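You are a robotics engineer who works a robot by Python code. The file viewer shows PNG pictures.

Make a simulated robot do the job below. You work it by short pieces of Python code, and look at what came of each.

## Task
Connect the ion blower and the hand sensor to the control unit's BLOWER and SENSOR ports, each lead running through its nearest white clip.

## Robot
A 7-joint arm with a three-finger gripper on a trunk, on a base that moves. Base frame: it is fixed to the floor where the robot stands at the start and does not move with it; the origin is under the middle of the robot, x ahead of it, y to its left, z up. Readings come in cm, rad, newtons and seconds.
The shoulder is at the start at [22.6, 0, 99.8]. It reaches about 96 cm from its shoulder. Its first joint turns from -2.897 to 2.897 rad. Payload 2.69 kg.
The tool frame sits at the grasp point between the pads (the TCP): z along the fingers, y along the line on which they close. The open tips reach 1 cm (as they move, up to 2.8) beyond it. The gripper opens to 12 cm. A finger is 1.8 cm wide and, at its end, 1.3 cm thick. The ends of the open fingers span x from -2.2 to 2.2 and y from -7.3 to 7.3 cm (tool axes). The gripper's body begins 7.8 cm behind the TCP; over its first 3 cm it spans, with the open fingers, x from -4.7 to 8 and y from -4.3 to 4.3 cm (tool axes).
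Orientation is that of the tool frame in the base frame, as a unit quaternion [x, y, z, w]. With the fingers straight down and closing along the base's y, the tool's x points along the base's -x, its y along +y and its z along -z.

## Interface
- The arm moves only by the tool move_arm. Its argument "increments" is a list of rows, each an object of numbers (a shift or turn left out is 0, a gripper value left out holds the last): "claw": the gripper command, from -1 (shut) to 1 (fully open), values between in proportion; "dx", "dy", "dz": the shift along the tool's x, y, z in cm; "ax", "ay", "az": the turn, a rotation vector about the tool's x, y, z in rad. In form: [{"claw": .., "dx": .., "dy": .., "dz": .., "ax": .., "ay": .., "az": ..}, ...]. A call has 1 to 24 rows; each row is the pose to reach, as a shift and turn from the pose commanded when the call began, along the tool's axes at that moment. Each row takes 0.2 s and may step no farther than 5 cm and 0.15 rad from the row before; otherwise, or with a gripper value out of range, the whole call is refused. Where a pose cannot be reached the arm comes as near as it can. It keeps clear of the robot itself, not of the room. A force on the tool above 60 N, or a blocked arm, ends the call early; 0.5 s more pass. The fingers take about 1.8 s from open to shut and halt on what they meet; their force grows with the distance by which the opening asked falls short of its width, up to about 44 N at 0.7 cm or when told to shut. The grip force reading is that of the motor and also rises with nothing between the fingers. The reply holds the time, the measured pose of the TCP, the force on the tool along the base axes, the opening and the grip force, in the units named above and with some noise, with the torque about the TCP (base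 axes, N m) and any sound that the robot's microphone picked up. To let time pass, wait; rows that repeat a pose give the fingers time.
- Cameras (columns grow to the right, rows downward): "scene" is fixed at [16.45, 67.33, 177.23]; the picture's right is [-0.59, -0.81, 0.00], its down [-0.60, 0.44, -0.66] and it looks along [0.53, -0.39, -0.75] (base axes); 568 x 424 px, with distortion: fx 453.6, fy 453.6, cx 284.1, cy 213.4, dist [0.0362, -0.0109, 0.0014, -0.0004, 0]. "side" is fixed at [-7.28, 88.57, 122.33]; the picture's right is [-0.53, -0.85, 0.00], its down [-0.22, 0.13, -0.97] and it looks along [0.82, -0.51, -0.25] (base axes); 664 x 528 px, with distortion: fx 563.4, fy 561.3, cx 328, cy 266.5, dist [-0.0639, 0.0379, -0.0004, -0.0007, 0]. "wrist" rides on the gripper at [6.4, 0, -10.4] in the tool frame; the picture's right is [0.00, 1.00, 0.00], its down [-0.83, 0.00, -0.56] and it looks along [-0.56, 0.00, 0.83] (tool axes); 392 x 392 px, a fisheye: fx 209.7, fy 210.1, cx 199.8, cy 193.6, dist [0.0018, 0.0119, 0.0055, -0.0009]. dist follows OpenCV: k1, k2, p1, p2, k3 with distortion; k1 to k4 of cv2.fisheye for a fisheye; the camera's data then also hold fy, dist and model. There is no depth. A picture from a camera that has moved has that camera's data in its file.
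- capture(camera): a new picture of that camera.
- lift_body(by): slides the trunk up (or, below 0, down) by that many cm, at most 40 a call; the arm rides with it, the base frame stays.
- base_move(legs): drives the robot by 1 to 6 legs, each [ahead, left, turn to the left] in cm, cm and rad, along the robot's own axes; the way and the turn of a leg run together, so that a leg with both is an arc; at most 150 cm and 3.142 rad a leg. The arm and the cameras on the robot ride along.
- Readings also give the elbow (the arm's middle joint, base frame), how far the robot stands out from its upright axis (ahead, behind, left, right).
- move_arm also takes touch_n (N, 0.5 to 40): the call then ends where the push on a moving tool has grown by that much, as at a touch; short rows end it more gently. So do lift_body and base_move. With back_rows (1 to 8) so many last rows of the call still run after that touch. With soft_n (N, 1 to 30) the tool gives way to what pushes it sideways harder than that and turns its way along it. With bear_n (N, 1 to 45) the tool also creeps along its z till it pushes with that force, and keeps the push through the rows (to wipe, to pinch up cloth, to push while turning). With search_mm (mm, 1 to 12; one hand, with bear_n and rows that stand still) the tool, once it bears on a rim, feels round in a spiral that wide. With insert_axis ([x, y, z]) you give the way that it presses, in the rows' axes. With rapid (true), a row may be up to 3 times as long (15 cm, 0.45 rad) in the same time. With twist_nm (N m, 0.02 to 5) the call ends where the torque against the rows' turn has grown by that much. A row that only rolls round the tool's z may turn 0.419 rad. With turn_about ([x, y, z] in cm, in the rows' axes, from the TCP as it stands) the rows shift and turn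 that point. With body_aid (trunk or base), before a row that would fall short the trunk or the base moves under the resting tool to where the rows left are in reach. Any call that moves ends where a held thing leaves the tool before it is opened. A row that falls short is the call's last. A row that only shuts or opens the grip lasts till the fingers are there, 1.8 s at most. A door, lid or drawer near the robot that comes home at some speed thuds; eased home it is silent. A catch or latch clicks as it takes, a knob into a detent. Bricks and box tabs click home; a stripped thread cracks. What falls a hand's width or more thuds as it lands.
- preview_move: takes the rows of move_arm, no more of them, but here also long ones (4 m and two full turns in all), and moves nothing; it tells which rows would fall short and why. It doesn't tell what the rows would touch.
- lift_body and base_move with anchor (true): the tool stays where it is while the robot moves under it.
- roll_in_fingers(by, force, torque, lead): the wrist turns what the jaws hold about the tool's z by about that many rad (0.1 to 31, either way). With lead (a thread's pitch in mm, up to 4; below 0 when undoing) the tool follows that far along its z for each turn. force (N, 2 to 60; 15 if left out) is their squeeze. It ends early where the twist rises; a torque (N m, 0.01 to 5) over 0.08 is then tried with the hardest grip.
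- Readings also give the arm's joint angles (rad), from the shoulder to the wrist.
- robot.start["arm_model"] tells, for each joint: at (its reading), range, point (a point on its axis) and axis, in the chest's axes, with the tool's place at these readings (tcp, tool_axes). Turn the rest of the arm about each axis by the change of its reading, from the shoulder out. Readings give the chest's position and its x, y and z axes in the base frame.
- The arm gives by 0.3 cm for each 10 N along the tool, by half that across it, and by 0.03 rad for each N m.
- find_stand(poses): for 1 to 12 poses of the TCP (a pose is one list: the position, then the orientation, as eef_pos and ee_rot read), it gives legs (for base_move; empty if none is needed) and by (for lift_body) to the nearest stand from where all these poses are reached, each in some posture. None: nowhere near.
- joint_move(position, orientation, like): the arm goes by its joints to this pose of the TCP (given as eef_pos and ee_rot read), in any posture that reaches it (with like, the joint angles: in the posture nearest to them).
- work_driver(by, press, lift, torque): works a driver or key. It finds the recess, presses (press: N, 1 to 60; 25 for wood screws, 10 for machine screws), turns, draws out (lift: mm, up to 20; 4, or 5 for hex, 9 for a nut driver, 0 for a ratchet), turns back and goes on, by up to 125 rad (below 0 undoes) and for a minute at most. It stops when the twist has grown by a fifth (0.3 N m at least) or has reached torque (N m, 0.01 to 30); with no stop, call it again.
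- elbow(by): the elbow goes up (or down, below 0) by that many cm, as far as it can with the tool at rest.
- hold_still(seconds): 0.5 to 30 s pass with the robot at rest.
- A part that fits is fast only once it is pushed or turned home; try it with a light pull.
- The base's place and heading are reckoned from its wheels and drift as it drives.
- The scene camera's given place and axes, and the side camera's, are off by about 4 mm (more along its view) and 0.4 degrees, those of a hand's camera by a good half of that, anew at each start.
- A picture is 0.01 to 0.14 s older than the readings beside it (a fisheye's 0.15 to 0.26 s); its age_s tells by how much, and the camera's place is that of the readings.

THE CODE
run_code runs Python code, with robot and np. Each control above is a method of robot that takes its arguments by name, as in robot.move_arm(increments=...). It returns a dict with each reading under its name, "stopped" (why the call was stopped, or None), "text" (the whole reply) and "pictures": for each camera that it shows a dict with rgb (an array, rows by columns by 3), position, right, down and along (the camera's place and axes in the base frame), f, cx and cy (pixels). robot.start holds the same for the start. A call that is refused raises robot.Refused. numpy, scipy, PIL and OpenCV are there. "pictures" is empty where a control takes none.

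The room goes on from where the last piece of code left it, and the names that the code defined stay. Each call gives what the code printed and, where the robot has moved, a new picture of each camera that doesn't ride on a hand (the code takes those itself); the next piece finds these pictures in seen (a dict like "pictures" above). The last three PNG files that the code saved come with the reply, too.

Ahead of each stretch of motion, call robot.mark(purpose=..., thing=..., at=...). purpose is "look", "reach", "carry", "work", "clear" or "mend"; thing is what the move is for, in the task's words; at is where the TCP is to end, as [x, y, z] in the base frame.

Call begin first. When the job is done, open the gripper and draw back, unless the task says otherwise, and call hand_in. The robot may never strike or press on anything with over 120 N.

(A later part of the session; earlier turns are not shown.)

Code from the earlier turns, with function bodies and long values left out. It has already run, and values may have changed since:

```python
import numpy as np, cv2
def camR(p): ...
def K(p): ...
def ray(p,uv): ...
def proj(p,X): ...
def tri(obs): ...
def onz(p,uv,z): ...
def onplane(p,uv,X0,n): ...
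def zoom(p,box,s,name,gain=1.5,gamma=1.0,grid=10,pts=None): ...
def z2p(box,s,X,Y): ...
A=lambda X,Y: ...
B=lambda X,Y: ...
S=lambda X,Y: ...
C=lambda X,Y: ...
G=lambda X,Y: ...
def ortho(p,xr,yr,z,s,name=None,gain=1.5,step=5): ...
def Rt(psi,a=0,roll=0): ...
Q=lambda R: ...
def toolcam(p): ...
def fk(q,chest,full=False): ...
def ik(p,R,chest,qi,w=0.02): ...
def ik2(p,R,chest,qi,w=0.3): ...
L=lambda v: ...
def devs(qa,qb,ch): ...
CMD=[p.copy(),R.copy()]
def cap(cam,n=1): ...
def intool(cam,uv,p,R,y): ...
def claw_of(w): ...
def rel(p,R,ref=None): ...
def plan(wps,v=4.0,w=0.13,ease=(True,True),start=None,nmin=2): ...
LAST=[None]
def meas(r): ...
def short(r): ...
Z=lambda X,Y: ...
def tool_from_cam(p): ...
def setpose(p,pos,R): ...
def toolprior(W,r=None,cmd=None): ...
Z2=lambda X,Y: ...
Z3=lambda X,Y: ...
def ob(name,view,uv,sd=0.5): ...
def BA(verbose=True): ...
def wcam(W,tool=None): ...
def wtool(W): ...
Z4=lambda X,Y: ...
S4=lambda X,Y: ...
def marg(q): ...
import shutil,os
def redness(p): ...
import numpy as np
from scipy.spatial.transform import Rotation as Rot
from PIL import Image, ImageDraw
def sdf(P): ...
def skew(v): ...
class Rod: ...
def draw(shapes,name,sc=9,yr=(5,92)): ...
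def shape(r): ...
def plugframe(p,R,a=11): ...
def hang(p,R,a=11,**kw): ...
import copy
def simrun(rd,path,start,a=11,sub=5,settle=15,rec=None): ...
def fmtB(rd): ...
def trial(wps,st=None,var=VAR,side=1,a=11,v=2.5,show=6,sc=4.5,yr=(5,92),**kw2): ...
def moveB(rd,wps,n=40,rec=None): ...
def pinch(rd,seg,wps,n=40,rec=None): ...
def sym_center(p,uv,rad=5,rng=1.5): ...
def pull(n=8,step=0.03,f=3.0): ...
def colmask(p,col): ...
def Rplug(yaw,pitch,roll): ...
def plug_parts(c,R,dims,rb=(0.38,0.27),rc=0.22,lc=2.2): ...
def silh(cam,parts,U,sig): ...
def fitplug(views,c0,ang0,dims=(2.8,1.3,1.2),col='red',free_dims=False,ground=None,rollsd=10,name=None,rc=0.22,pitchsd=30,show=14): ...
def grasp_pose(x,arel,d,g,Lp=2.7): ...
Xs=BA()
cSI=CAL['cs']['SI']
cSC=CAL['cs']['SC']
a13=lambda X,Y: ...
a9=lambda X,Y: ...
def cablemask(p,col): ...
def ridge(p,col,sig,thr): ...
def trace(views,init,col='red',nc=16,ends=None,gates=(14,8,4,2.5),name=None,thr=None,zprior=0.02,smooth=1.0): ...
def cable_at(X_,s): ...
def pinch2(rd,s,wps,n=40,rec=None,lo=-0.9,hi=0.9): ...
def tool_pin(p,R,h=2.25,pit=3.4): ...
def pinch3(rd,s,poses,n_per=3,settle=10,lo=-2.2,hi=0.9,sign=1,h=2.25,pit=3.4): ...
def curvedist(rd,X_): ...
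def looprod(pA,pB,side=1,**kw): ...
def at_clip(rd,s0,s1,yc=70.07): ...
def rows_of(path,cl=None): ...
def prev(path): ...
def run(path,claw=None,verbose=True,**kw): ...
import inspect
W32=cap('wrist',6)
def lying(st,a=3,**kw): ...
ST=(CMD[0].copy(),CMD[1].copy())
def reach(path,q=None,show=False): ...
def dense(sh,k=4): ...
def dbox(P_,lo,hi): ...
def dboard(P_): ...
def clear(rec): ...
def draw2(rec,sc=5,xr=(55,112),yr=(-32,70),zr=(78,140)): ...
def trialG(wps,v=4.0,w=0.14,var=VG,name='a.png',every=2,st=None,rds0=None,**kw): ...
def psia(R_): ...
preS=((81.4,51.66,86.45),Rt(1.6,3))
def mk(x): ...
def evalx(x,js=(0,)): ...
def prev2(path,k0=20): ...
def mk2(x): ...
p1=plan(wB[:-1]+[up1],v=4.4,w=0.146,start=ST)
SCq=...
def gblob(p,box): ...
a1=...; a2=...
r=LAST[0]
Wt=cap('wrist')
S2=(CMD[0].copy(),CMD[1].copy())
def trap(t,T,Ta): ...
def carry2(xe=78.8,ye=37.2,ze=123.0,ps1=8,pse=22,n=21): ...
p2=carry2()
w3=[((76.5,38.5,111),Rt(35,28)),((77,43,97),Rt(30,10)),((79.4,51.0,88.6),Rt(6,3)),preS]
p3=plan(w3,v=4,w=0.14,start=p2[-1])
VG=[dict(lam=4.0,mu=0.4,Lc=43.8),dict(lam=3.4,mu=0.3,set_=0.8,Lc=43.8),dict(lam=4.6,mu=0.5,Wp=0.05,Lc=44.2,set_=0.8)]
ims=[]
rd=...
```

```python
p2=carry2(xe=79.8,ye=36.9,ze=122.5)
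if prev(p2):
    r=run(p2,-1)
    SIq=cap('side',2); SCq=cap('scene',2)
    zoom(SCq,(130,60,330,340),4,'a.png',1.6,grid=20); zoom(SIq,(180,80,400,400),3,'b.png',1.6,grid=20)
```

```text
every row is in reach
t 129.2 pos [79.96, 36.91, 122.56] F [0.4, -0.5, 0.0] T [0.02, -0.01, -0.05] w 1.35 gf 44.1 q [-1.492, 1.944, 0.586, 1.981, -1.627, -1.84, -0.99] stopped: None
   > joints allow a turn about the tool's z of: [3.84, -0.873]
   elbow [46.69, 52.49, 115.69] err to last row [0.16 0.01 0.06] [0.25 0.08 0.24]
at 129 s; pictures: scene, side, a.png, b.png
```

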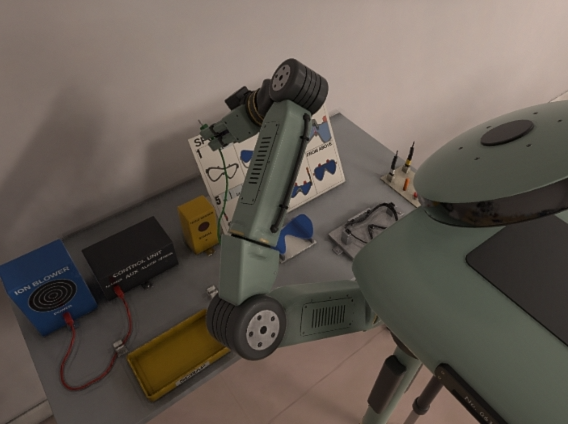

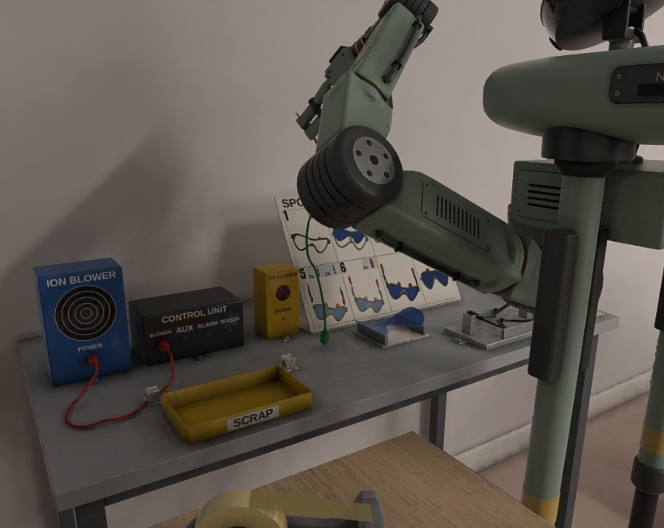

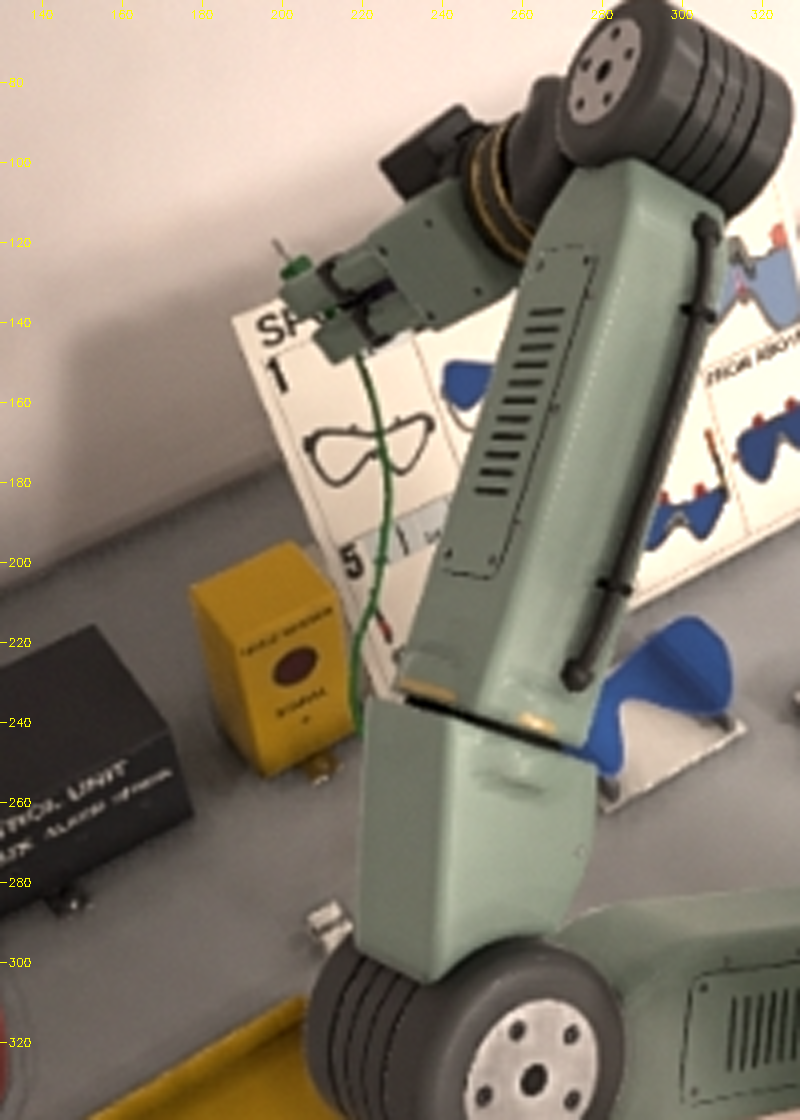

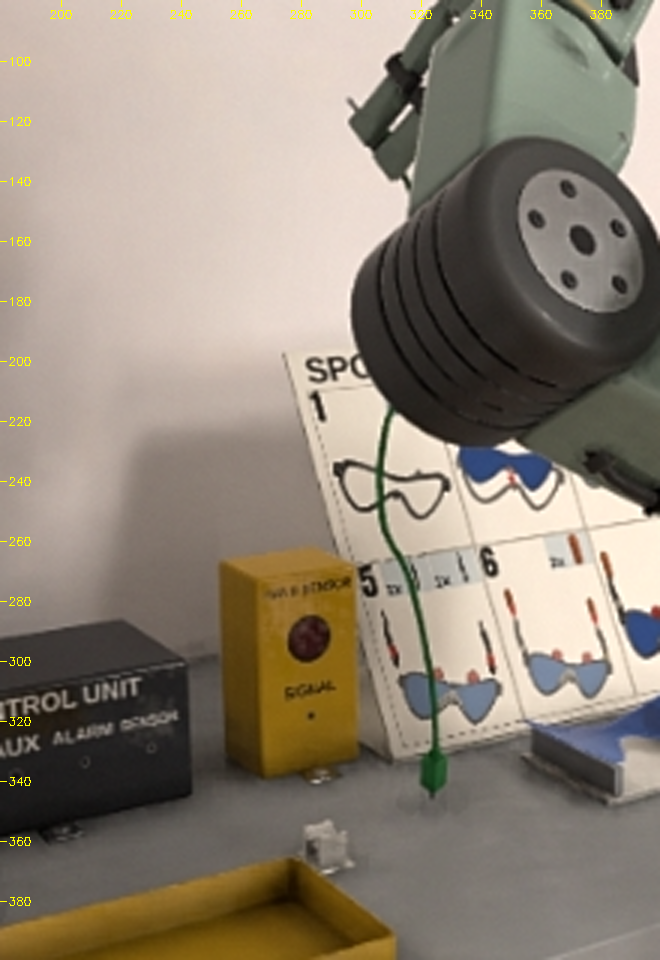

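```python
print(onz(cSI,(323.6,345.5),80.1))
W33=cap('wrist',2); toolprior(W33,r,CMD)
rds3=[]
for k_ in VG:
    rd=lying(ST,**k_); simrun(rd,p1,ST,a=3,settle=15,sub=4); simrun(rd,p2,S2,a=3,sub=4); print(fmtB(rd),shape(rd)[-1]); rds3.append(rd)
zoom(SIq,(270,190,370,360),5,'a.png',1.6,grid=20,pts=proj(cSI,shape(rds3[1]))); zoom(SCq,(180,110,280,300),5,'b.png',1.6,grid=20,pts=proj(cSC,shape(rds3[1])))
zoom(W33,(0,0,392,392),2,'c.png',1.3,grid=50,pts=proj(wcam(W33),shape(rds3[1])))
```

```text
[79.13 36.14 80.1 ]
[79.5 36.  82. ] yaw 14 pitch -64 roll 114 [80.28 36.21 80.38]
[79.3 36.3 81.4] yaw 32 pitch -38 roll 157 [80.55 37.02 80.31]
[79.1 35.9 81.9] yaw -1 pitch -55 roll 113 [80.11 35.91 80.38]
at 129 s; pictures: a.png, b.png, c.png
```

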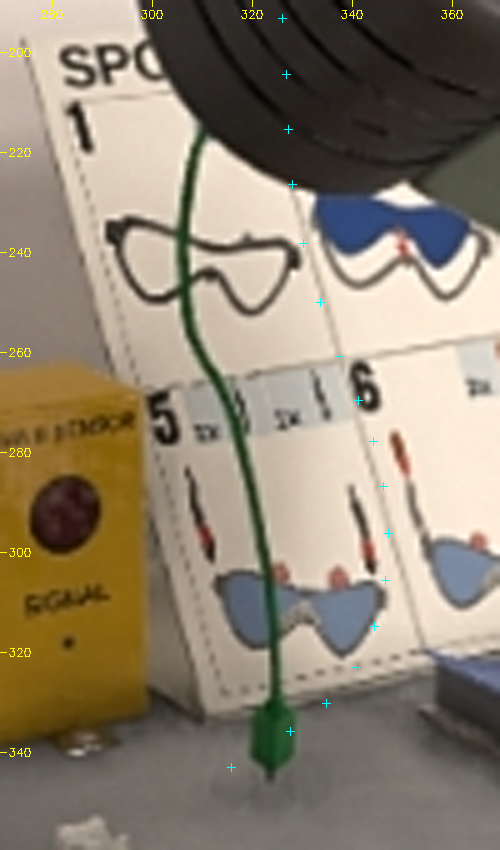

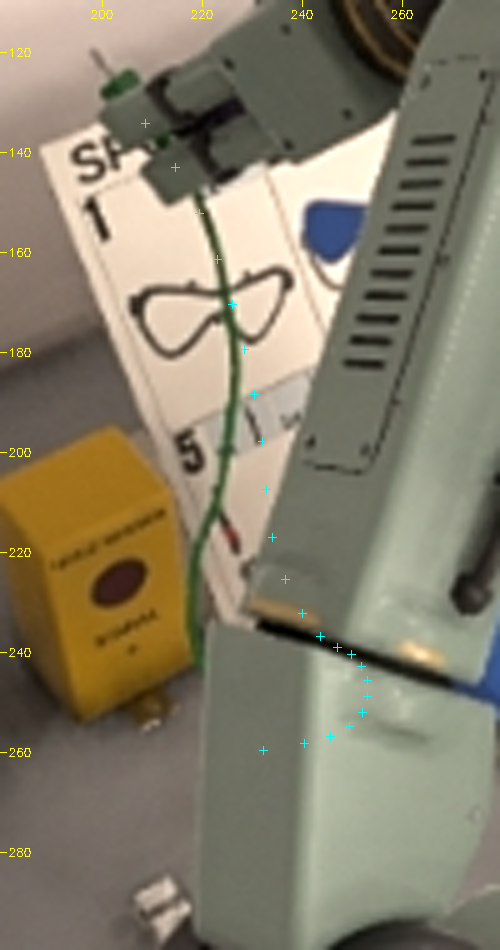

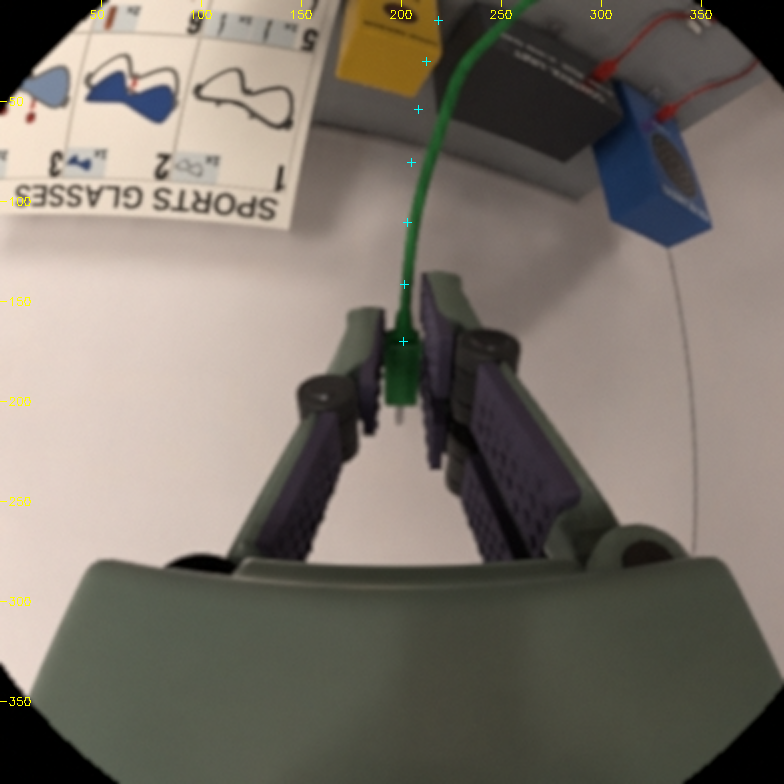

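```python
sidepts=np.array([(310,217),(307,228),(306,242),(307.5,257),(313,266),(317,277),(321,293),(323.7,310),(324.6,328),(324,336.5),(323.6,345.5)])
scenepts=np.array([(219,149),(222.5,159),(225.5,171),(226.5,184),(225,198),(223,210),(219,220),(218,231),(219.5,243)])
def curve_res(sh):
    D=dense(sh,8); out=[]
    for cam,pts_ in ((cSI,sidepts),(cSC,scenepts)):
        uv=proj(cam,D); out.append(np.array([np.linalg.norm(uv-p,axis=1).min() for p in pts_]))
    return np.concatenate(out)
for rd in rds3: print(curve_res(shape(rd)).round(0))
# epipolar triangulation of the scene points against the side curve
SD=dense(np.c_[sidepts,np.zeros(len(sidepts))],20)[:,:2]
for u in scenepts:
    best=min(((np.abs(np.concatenate(tri([(cSC,u),(cSI,v)])[1])).sum(),tuple(v)) for v in SD[::2])); print(u,np.round(best[1],0),round(best[0],1),tri([(cSC,u),(cSI,best[1])])[0].round(1))
print(shape(rds3[0]).round(1))
```

```text
[16. 20. 25. 28. 25. 20. 14.  8.  2.  1.  5.  1.  1.  0.  2.  5.  8. 14. 18. 21.]
[17. 21. 25. 27. 25. 25. 26. 21.  8.  1.  6.  1.  0.  1.  3.  7. 10. 15. 19. 21.]
[15. 19. 23. 24. 21. 19. 15. 10.  4.  1.  4.  1.  1.  0.  2.  5.  8. 13. 16. 18.]
[219. 149.] [309. 221.] 0.0 [ 99.2  27.7 100.4]
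[222.5 159. ] [309. 260.] 0.0 [106.5  23.5  89.6]
[225.5 171. ] [312. 265.] 0.0 [101.6  25.4  89.6]
[226.5 184. ] [314. 268.] 0.0 [96.1 28.3 90.5]
[225. 198.] [312. 265.] 0.0 [89.5 32.5 93.3]
[223. 210.] [310. 262.] 0.3 [84.3 36.  95.7]
[219. 220.] [307. 251.] 0.1 [79.2 39.6 99.3]
[218. 231.] [306. 245.] 0.0 [ 74.8  42.2 101.5]
[219.5 243. ] [307. 256.] 0.0 [ 72.7  43.2 100.2]
[[ 81.9  37.8 121. ]
 [ 80.7  37.3 119.4]
 [ 79.7  37.1 117.6]
 [ 78.8  37.  115.7]
 [ 78.   37.1 113.8]
 [ 77.1  37.3 111.9]
 [ 76.2  37.7 110.1]
 [ 75.1  38.2 108.4]
 [ 73.7  39.  107. ]
 [ 72.4  39.6 105.5]
 [ 71.4  39.6 103.7]
 [ 70.9  39.1 101.7]
 [ 71.1  38.4  99.7]
 [ 72.   37.6  98.1]
 [ 73.2  36.9  96.5]
 [ 74.2  36.3  94.8]
 [ 75.1  35.9  92.9]
 [ 75.8  35.7  91. ]
 [ 76.6  35.6  89. ]
 [ 77.3  35.6  87.1]
 [ 78.1  35.7  85.1]
 [ 78.9  35.9  83.3]
 [ 80.3  36.2  80.4]]
at 129 s; pictures: none, as the robot has not moved
```

```python
c33=wcam(W33)
wp=np.array([(203,140),(206,115),(212,85),(220,60),(230,38),(245,18),(265,2)])
SCD=dense(np.c_[scenepts,np.zeros(len(scenepts))],20)[:,:2]
for u in wp:
    o=[]
    for cam,D in ((cSC,SCD),(cSI,SD)):
        best=min(((np.abs(np.concatenate(tri([(c33,u),(cam,v)])[1])).sum(),tuple(v)) for v in D[::2])); o.append((np.round(best[1],0),round(best[0],1),tri([(c33,u),(cam,best[1])])[0].round(1)))
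    print(u,o)
```

```text
[203 140] [(array([219., 149.]), np.float64(14.1), array([ 79.4,  37.1, 119.4])), (array([310., 217.]), np.float64(112.5), array([ 84.8,  38.4, 110.5]))]
[206 115] [(array([220., 151.]), np.float64(0.7), array([ 79.5,  37.1, 118.1])), (array([310., 217.]), np.float64(92.1), array([ 85. ,  38.5, 108.9]))]
[212  85] [(array([223., 160.]), np.float64(1.3), array([ 78.6,  37.1, 116.3])), (array([310., 217.]), np.float64(66.7), array([ 83.9,  38.8, 107.4]))]
[220  60] [(array([225., 170.]), np.float64(0.9), array([ 77.6,  37.3, 114.6])), (array([310., 217.]), np.float64(45.8), array([ 82.1,  39.1, 106.6]))]
[230  38] [(array([226., 179.]), np.float64(0.2), array([ 76.8,  37.7, 113. ])), (array([310., 217.]), np.float64(28.4), array([ 80.2,  39.6, 106.2]))]
[245  18] [(array([226., 190.]), np.float64(0.0), array([ 75.8,  38.6, 111.1])), (array([310., 217.]), np.float64(14.3), array([ 77.9,  40.3, 106.1]))]
[265   2] [(array([224., 202.]), np.float64(0.0), array([ 74.6,  39.8, 109.4])), (array([310., 217.]), np.float64(5.3), array([ 75.6,  41.2, 106.3]))]
at 129 s; pictures: none, as the robot has not moved
```

```python
S3=(CMD[0].copy(),CMD[1].copy())
def variantrod(phi,**k_):
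    rd=hang(*S2,a=3,side=-1,**k_)
    rd.th0=rd.th0@Rot.from_euler('x',phi,degrees=True).as_matrix().T
    simrun(rd,[S2]*3,S2,a=3,settle=5,sub=4); simrun(rd,p2,S2,a=3,sub=4,settle=20); return rd
outv=[]
for phi in (-45,0,45):
  for k_ in (dict(lam=4.0,mu=0.4,Lc=43.8),dict(lam=4.0,mu=0.4,Lc=43.8,gj=0.3)):
    rd=variantrod(phi,**k_); e=curve_res(shape(rd)); print(phi,k_,round(np.sqrt((e**2).mean()),1),fmtB(rd),shape(rd)[11].round(1)); outv.append(rd)
```

```text
-45 {'lam': 4.0, 'mu': 0.4, 'Lc': 43.8} 21.2 [80.1 36.9 82. ] yaw 20 pitch -64 roll 148 [ 70.5  36.3 101.8]
-45 {'lam': 4.0, 'mu': 0.4, 'Lc': 43.8, 'gj': 0.3} 25.5 [79.7 36.  82. ] yaw 49 pitch -66 roll 97 [ 72.5  31.5 102.1]
0 {'lam': 4.0, 'mu': 0.4, 'Lc': 43.8} 13.2 [79.4 36.4 82. ] yaw 12 pitch -63 roll 115 [ 70.9  39.7 101.7]
0 {'lam': 4.0, 'mu': 0.4, 'Lc': 43.8, 'gj': 0.3} 21.5 [78.6 36.  81.9] yaw 50 pitch -57 roll 74 [ 81.5  31.2 101.2]
45 {'lam': 4.0, 'mu': 0.4, 'Lc': 43.8} 7.0 [78.5 36.3 82. ] yaw 18 pitch -62 roll 91 [ 72.6  41.7 101.5]
45 {'lam': 4.0, 'mu': 0.4, 'Lc': 43.8, 'gj': 0.3} 24.1 [78.3 36.8 81.9] yaw 52 pitch -59 roll 51 [ 79.9  29.8 101.4]
at 129 s; pictures: none, as the robot has not moved
```

```python
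outv2=[]
for phi,k_ in ((0,dict(lam=4.0,mu=0.4,Lc=43.8,gj=2.0)),(20,dict(lam=4.6,mu=0.4,Lc=43.8,gj=1.3)),(75,dict(lam=4.0,mu=0.4,Lc=43.8)),(0,dict(lam=5.5,mu=0.4,Lc=43.8,gj=1.5,set_=0.7))):
    rd=variantrod(phi,**k_); e=curve_res(shape(rd)); print(phi,k_,round(np.sqrt((e**2).mean()),1),fmtB(rd),shape(rd)[11].round(1)); outv2.append(rd)
```

```text
0 {'lam': 4.0, 'mu': 0.4, 'Lc': 43.8, 'gj': 2.0} 4.4 [79.3 36.5 81.9] yaw 1 pitch -61 roll 135 [ 72.5  42.3 101.6]
20 {'lam': 4.6, 'mu': 0.4, 'Lc': 43.8, 'gj': 1.3} 5.5 [78.8 36.1 82.1] yaw -30 pitch -69 roll 96 [ 74.1  44.2 101.7]
75 {'lam': 4.0, 'mu': 0.4, 'Lc': 43.8} 22.8 [78.2 36.2 81.9] yaw 56 pitch -57 roll -41 [ 83.   30.5 100.9]
0 {'lam': 5.5, 'mu': 0.4, 'Lc': 43.8, 'gj': 1.5, 'set_': 0.7} 5.8 [78.6 35.9 81.9] yaw -21 pitch -61 roll 115 [ 71.6  42.1 101.8]
at 129 s; pictures: none, as the robot has not moved
```

```python
ens=[outv2[0],outv2[3]]
opts=[[((78.5,37.5,111),Rt(40,28)),((78,42,97),Rt(35,10)),((79.8,50.6,88.6),Rt(8,3)),preS],
      [((78.5,37,111),Rt(55,27)),((78,41,97),Rt(55,9)),((79.8,50,88.8),Rt(14,3)),preS],
      [((78.5,38,111),Rt(58,27)),((78,43,98),Rt(70,8)),((79.5,50,89.5),Rt(25,3)),preS]]
ims=[]
for w_ in opts:
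    path=plan(w_,v=4,w=0.14,start=S3); print(len(path)); prev(path); row=[]
    for rd0 in ens:
        rd=copy.deepcopy(rd0); rec=[]; simrun(rd,path,S3,a=3,rec=rec,sub=4); c=clear(rec)
        print('   ',fmtB(rd),{k:float(c[k]) for k in ('lens','tray','clip','xmin','sens')})
        row.append(draw2(rec[::2]+rec[-1:],yr=(20,70),xr=(55,100),zr=(78,123),sc=6))
    ims.append(np.hstack(row))
Image.fromarray(np.vstack(ims)).save('a.png')
```

```text
13
every row is in reach
    [79.  35.9 80.6] yaw -32 pitch 1 roll 1 {'lens': 4.7, 'tray': 0.0, 'clip': 2.7, 'xmin': 60.1, 'sens': 6.9}
    [79.3 34.2 80.6] yaw -21 pitch 1 roll 1 {'lens': 3.4, 'tray': 0.0, 'clip': 3.7, 'xmin': 59.9, 'sens': 7.4}
17
would fall short: row 5 (row 5: the arm would meet the robot's body; short by 2.5 cm and 0.122 rad; another posture of the arm reaches the last pose; with body_aid the robot looks for a place from which the rows are in reach)
    [80.5 35.2 80.6] yaw -20 pitch 1 roll 0 {'lens': 1.0, 'tray': 0.3, 'clip': 2.3, 'xmin': 60.6, 'sens': 5.8}
    [80.8 33.5 80.6] yaw -18 pitch 1 roll 1 {'lens': 0.0, 'tray': 0.3, 'clip': 2.7, 'xmin': 60.7, 'sens': 5.9}
19
would fall short: row 4, 5, 6 (row 4: the arm would meet the robot's body; short by 0.6 cm and 0.035 rad; another posture of the arm reaches the last pose; with body_aid the robot looks for a place from which the rows are in reach)
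    [80.3 35.4 80.6] yaw -20 pitch 1 roll 0 {'lens': 3.1, 'tray': 0.3, 'clip': 2.4, 'xmin': 60.6, 'sens': 6.0}
    [81.2 33.7 80.6] yaw -17 pitch 1 roll 1 {'lens': 1.2, 'tray': 0.3, 'clip': 2.7, 'xmin': 61.1, 'sens': 5.6}
at 129 s; pictures: scene, side, a.png
```

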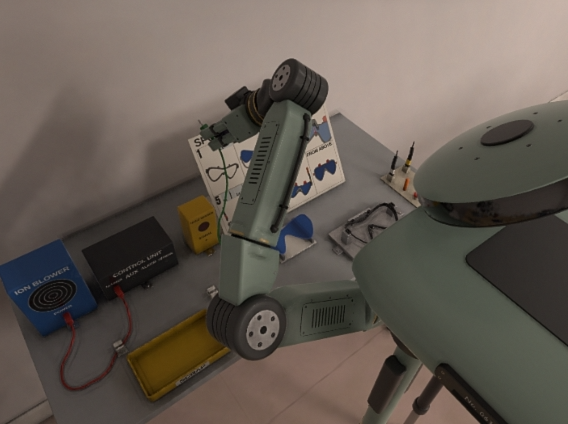

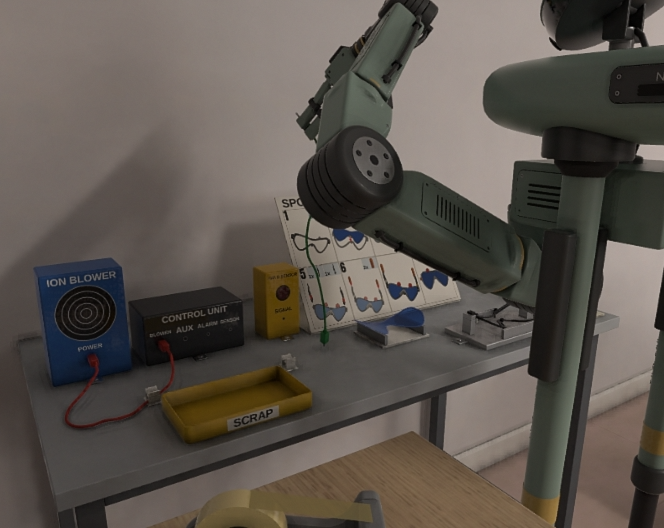

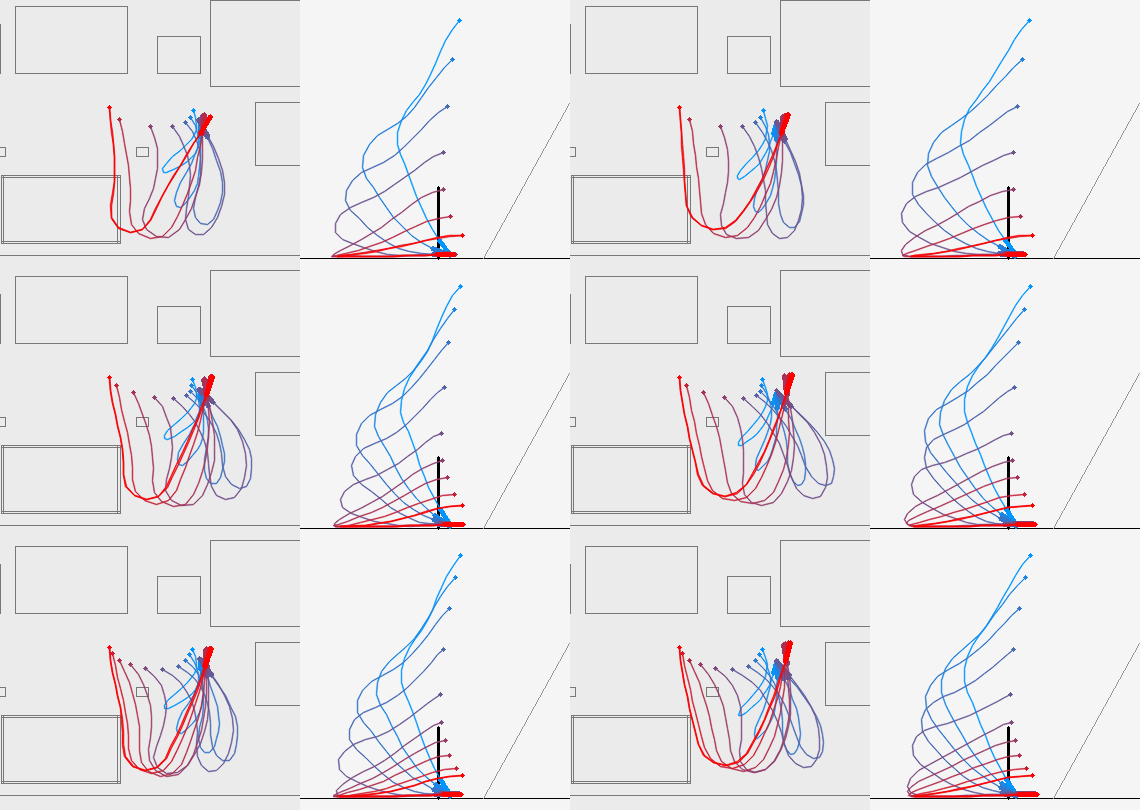

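```python
CMD[0],CMD[1]=W33['tool'][0].copy(),W33['tool'][1].copy()
preS=(np.array([81.9,51.6,86.42]),Rt(1.6,3))
w_=[((78.5,37.8,111),Rt(40,28)),((78,42.5,97),Rt(43,10)),((79.8,50.4,88.8),Rt(12,3)),preS]
p3=plan(w_,v=3.8,w=0.13); print(len(p3))
if prev(p3):
    r=run(p3+[p3[-1]]*2,-1)
    W34=cap('wrist',8); toolprior(W34,r,CMD)
    SIr=cap('side',4); SCr=cap('scene',4)
    zoom(W34,(0,0,392,392),3,'a.png',1.8,grid=50); zoom(W34,(160,160,240,260),10,'b.png',2.5,grid=10); zoom(SIr,(150,230,400,430),4,'c.png',1.6,grid=20)
```

```text
15
every row is in reach
t 132.6 pos [82.0, 51.62, 86.48] F [0.0, 1.2, 0.0] T [0.02, 0.02, 0.01] w 1.35 gf 43.8 q [-1.569, 1.648, 1.375, 1.782, -1.676, -1.693, -0.25] stopped: None
   > mean force: [-0.04, 0.53, -0.59]
   > joints allow a turn about the tool's z of: [3.142, -2.793]
   elbow [45.47, 56.36, 103.78] err to last row [0.1  0.02 0.06] [-0.04 -0.09  0.  ]
at 133 s; pictures: scene, side, a.png, b.png, c.png
```

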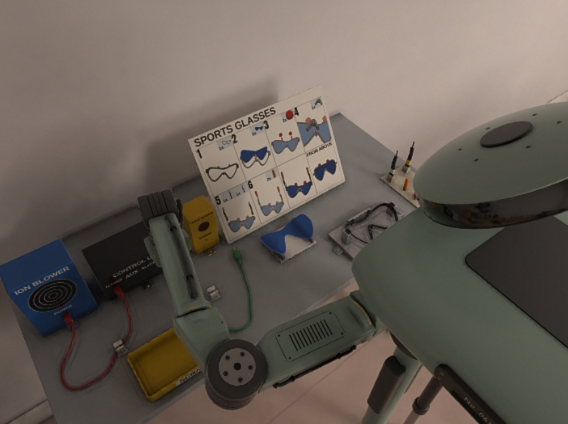

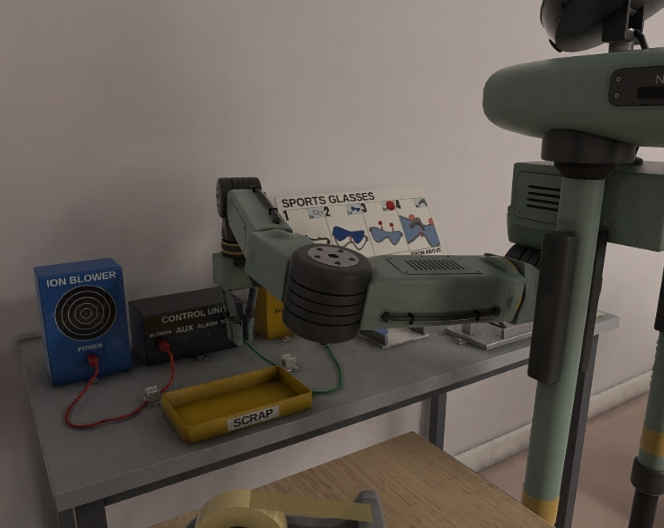

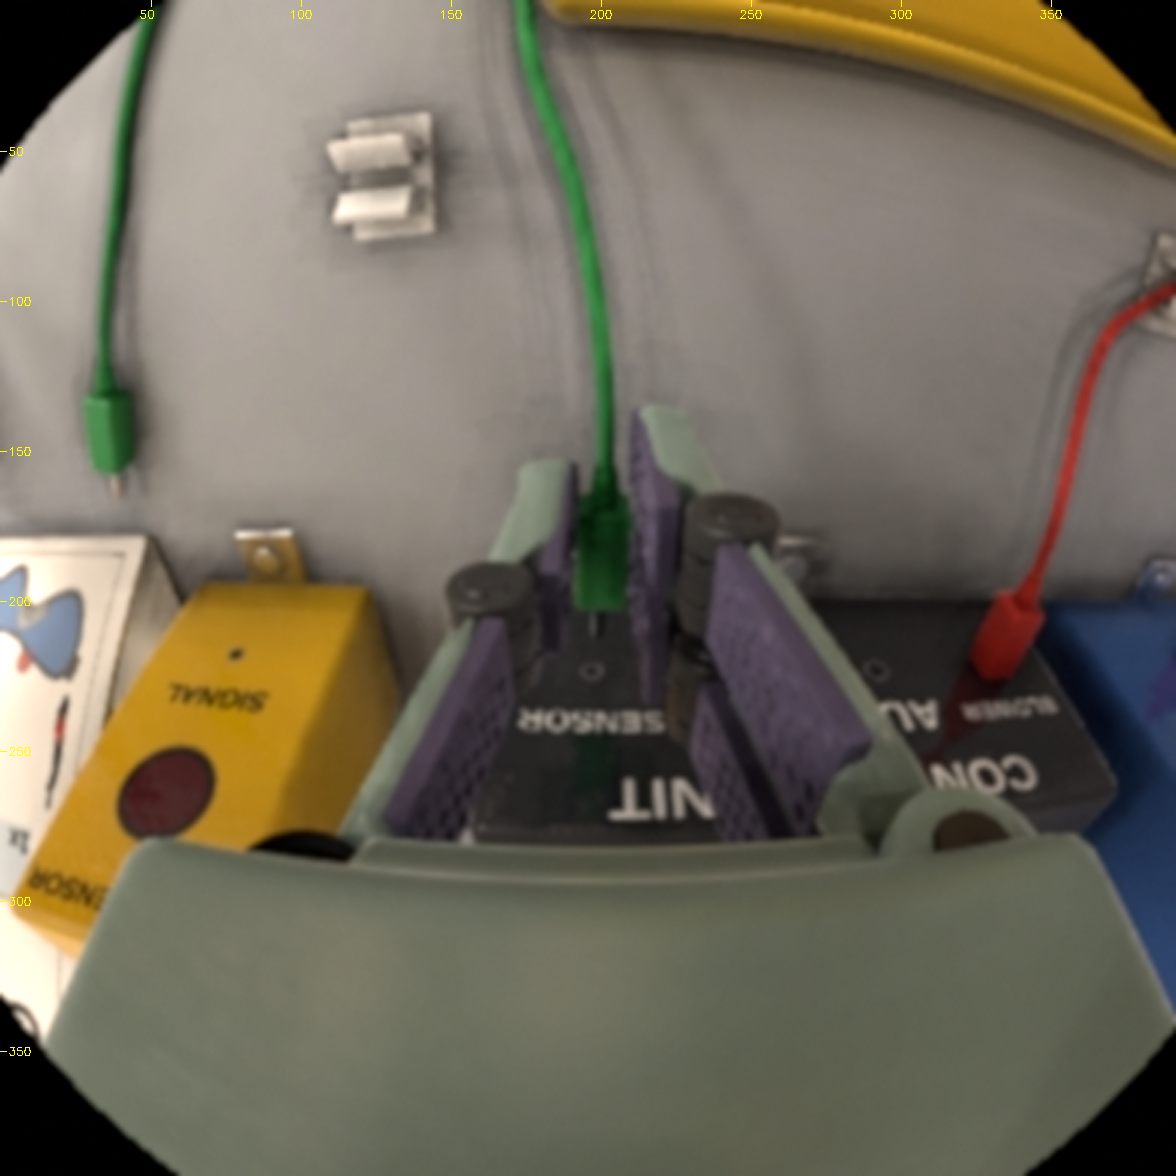

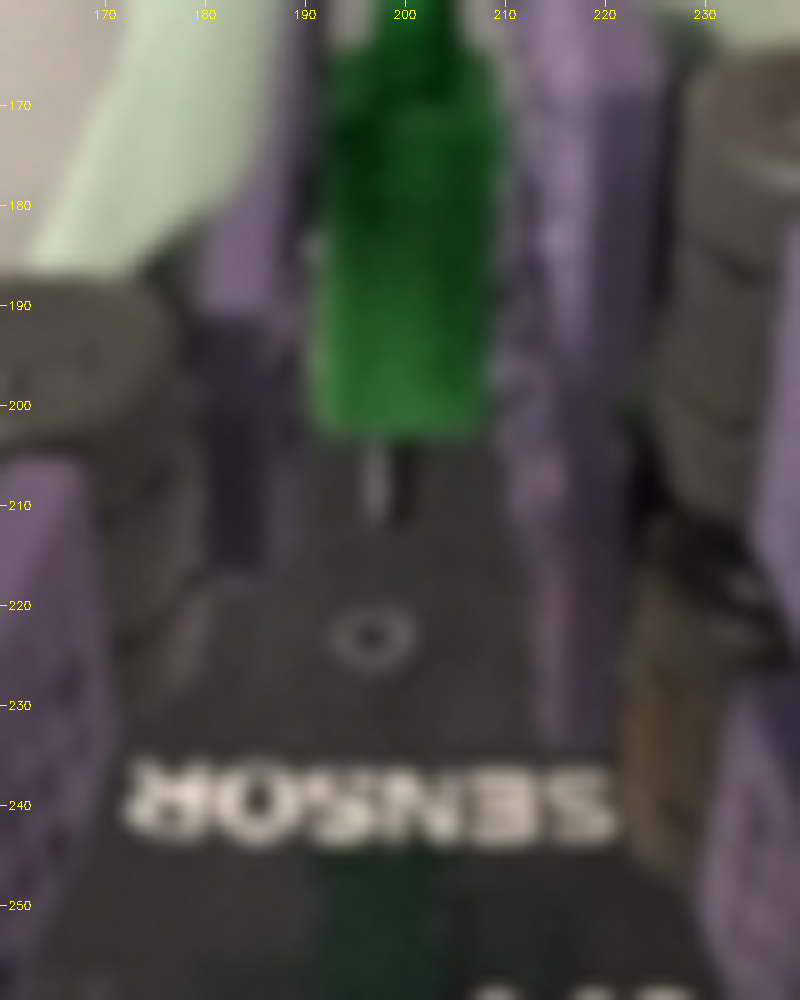

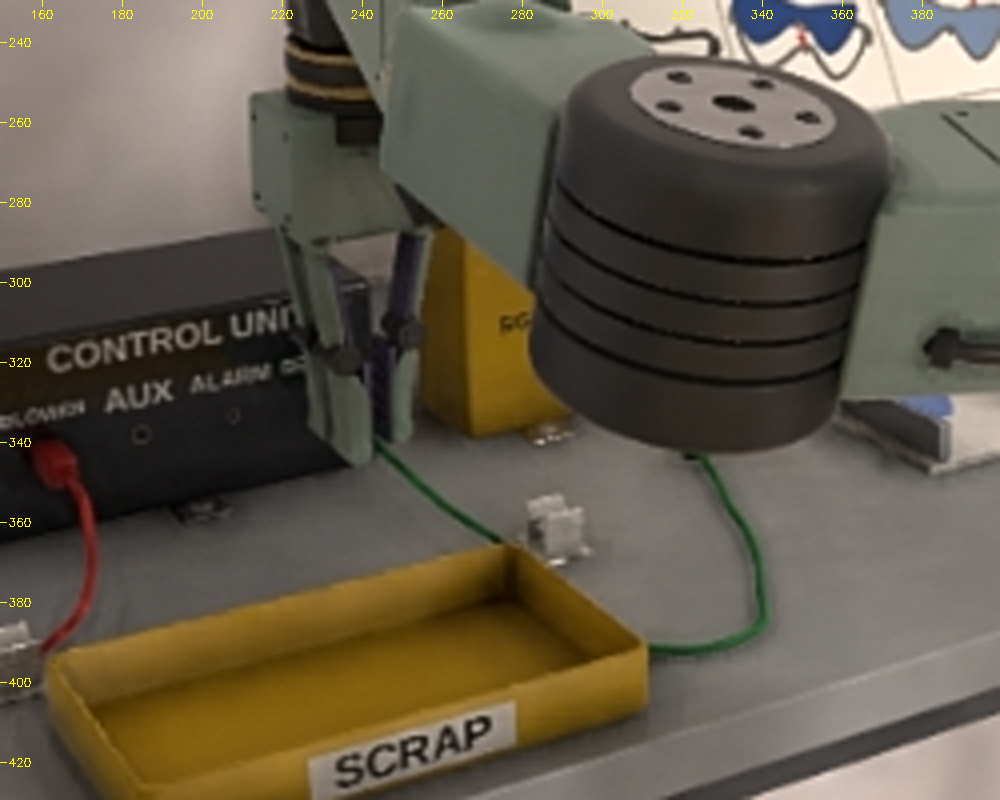

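```python
ims=[]
for W_,g_ in ((W32,2.2),(W33,3.0),(W34,2.6)):
    zoom(W_,(180,145,222,230),11,'t.png',g_,gamma=0.8,grid=10); ims.append(np.array(Image.open('t.png')))
Image.fromarray(np.hstack(ims)).save('a.png'); os.remove('t.png')
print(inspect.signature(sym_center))
c34=wcam(W34); print(W34['tool'][0],psia(W34['tool'][1]))
for k in ('SENSOR','signal','AUX'): print(k,proj(c34,Xs[k]))
```

```text
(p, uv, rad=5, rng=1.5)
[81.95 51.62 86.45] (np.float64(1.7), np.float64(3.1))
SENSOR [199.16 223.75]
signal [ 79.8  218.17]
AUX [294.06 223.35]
at 133 s; pictures: a.png
```

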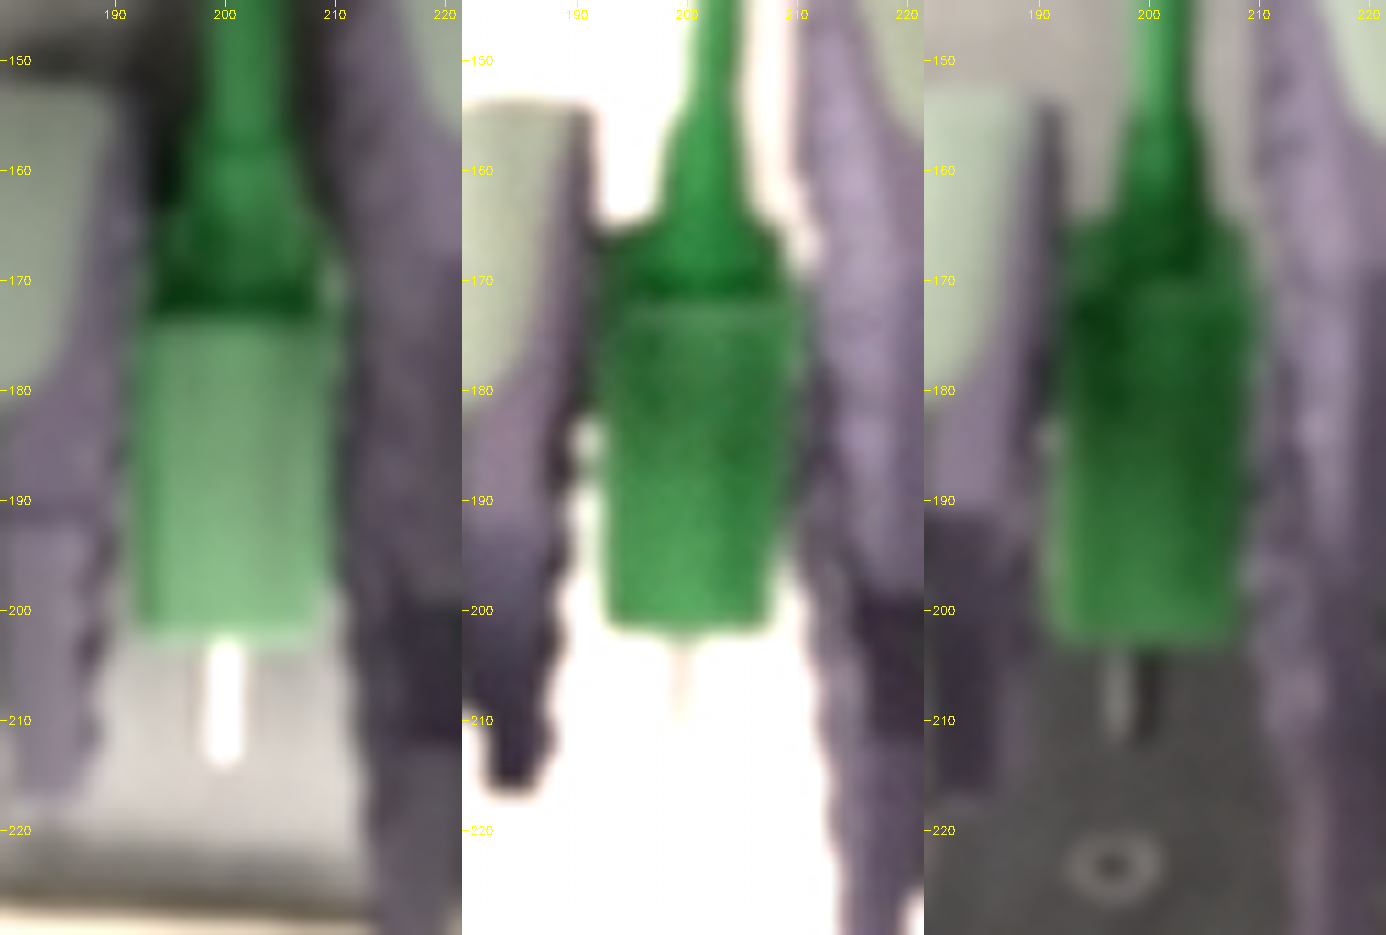

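```python
pu=sym_center(W34,(196.7,223.2),rad=5); print(pu)
wt_=wtool(W34); tipG=onz(wt_,(198.7,212.4),2.73).reshape(3); print('tip tool',tipG)
tp,tR=W34['tool']; print('tip',tp+tR@tipG)
pA_=onplane(c34,pu,np.array([87.74,0,0]),np.array([1.,0,0])) if len(inspect.signature(onplane).parameters)==4 else None
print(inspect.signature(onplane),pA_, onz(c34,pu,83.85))
```

```text
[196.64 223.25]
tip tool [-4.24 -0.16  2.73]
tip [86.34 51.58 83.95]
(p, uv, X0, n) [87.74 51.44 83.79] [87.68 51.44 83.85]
at 133 s; pictures: none, as the robot has not moved
```

```python
CMD[0],CMD[1]=W34['tool'][0].copy(),W34['tool'][1].copy()
portS=np.array([87.71,51.44,83.83]); Rn=Rt(2.3,3.0); pn=portS+[-0.4,0,0]-Rn@tipG
robot.mark(purpose='work',thing='green plug into the SENSOR port',at=L(pn+[1.2,0,0]))
r=run([((CMD[0]*0.4+pn*0.6),Rn),(pn,Rn),(pn,Rn),(pn,Rn)],-1)
W35=cap('wrist',8); toolprior(W35,r,CMD)
zoom(W35,(170,175,230,245),12,'a.png',2.6,gamma=0.8,grid=10,pts=[proj(wtool(W35),tipG),proj(wtool(W35),tipG+Rn.T@[0.4,0,0])])
```

```text
t 133.5 pos [82.97, 51.62, 86.49] F [-0.6, -0.5, -1.0] T [-0.02, 0.0, 0.03] w 1.35 gf 43.7 q [-1.543, 1.648, 1.379, 1.756, -1.67, -1.693, -0.26] stopped: None
   > mean force: [0.18, -0.14, -0.06]
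   > joints allow a turn about the tool's z of: [3.142, -2.793]
   elbow [46.43, 56.16, 103.51] err to last row [0.04 0.19 0.16] [-0.17 -0.21 -0.13]
at 134 s; pictures: scene, side, a.png
```

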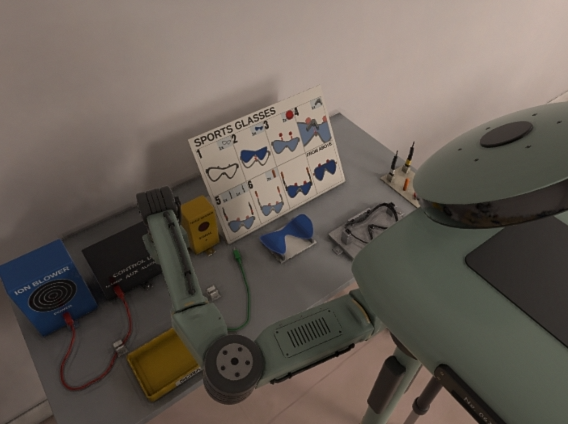

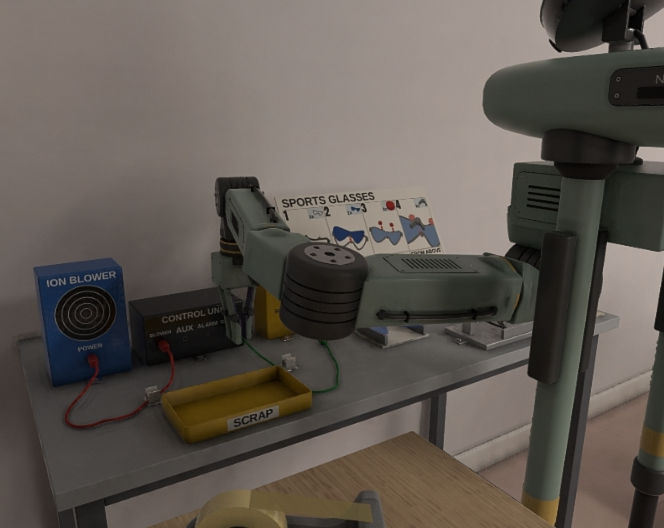

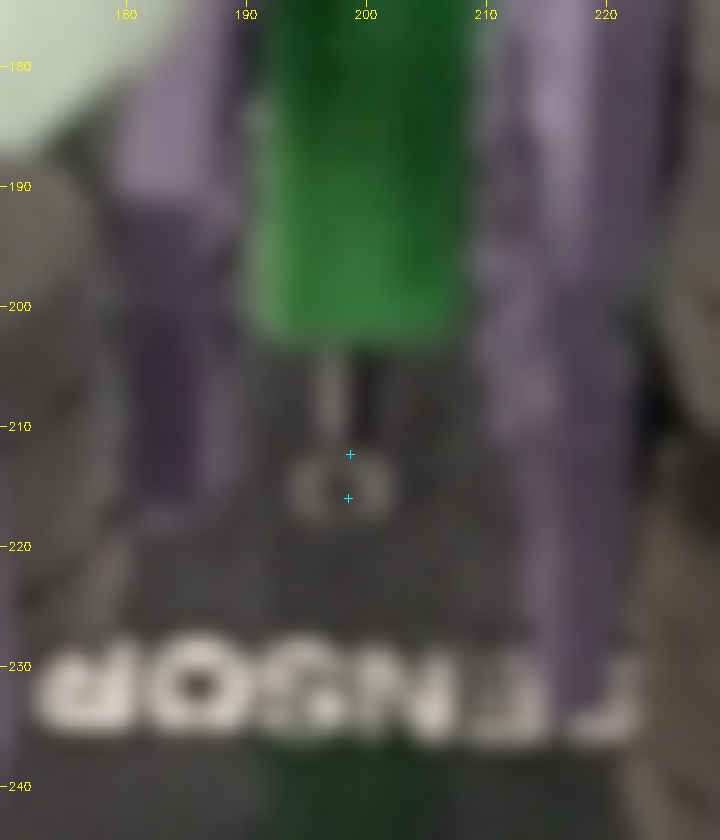

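```python
r=robot.move_arm(increments=[dict(claw=-1.0)]*3,bear_n=15,search_mm=3,insert_axis=L(CMD[1].T@[1,0,0])); LAST[0]=r; short(r)
W36=cap('wrist',8); toolprior(W36,r)
print(W36['tool'][0],psia(W36['tool'][1]))
zoom(W36,(160,160,240,250),10,'a.png',2.6,gamma=0.8,grid=10)
```

```text
t 138.1 pos [84.91, 51.59, 86.57] F [-1.5, 0.1, 1.6] T [0.04, -0.05, 0.02] w 1.35 gf 43.7 q [-1.457, 1.656, 1.391, 1.649, -1.681, -1.742, -0.236] stopped: stopped in row 3: it sank and bears again, or is held from two sides; the commanded pose is now the measured one
   > mean force: [-5.73, -0.81, 0.83]
   > joints allow a turn about the tool's z of: [3.142, -2.793]
   > the tool went since the first touch: [1.03, 0.02, 0.15]
   > heard: snap
   > stopped in row 3: it sank and bears again, or is held from two sides; the commanded pose is now the measured one
[84.87 51.57 86.59] (np.float64(1.9), np.float64(0.0))
at 138 s; pictures: scene, side, a.png
```

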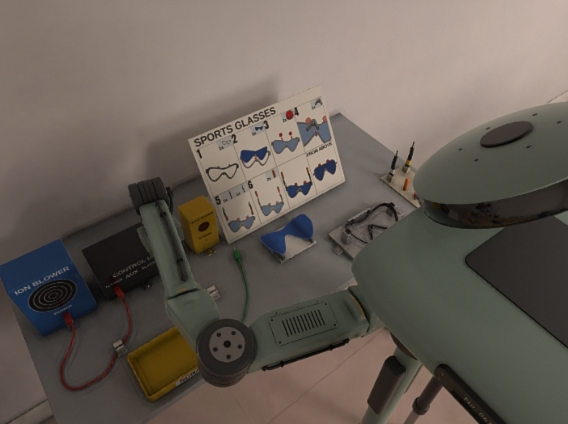

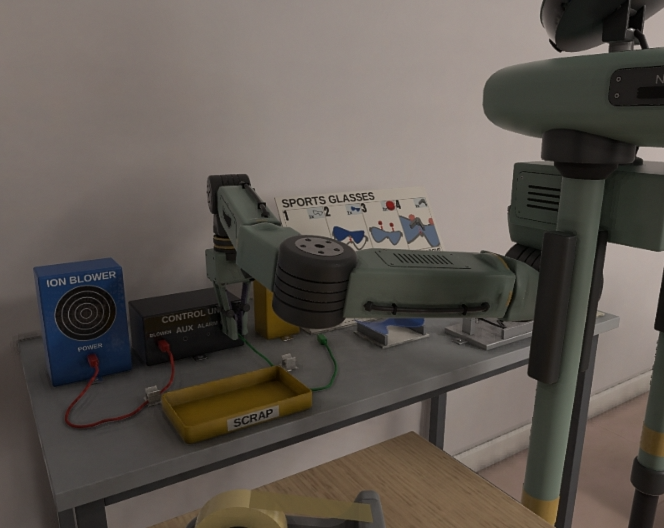

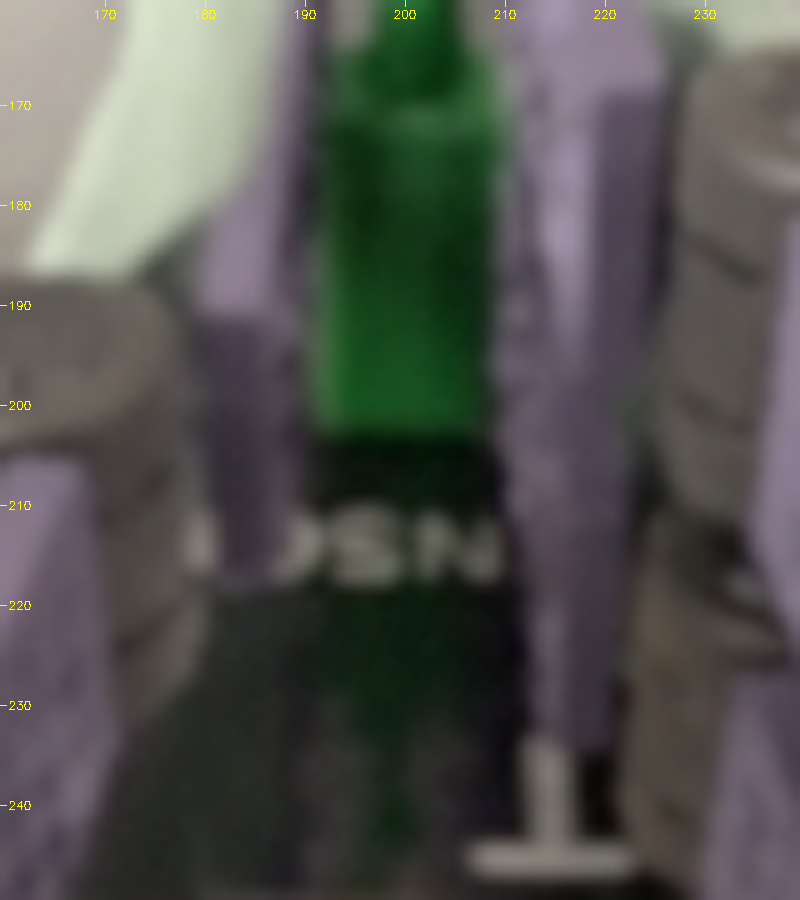

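```python
CMD[0],CMD[1]=W36['tool'][0].copy(),W36['tool'][1].copy()
r=pull(n=10,f=3.5)
W37=cap('wrist',8); toolprior(W37,r)
print(W37['tool'][0],psia(W37['tool'][1]))
zoom(W37,(160,160,240,250),8,'a.png',2.6,gamma=0.8,grid=10)
ortho(wcam(W37),(66,90),(30,58),80.55,36,'b.png',gain=1.8,step=2);
```

```text
t 140.3 pos [84.9, 51.59, 86.57] F [1.1, -0.7, 0.8] T [-0.04, -0.11, 0.0] w 1.35 gf 43.5 q [-1.459, 1.655, 1.389, 1.649, -1.681, -1.74, -0.234] stopped: stopped in row 9: the force on the tool changed by as much as was asked; the commanded pose now lies on the row's line, as far along as the tool got
   > joints allow a turn about the tool's z of: [3.142, -2.793]
   > stopped in row 9: the force on the tool changed by as much as was asked; the commanded pose now lies on the row's line, as far along as the tool got
[84.94 51.6  86.57] (np.float64(1.9), np.float64(0.1))
at 140 s; pictures: scene, side, a.png, b.png
```

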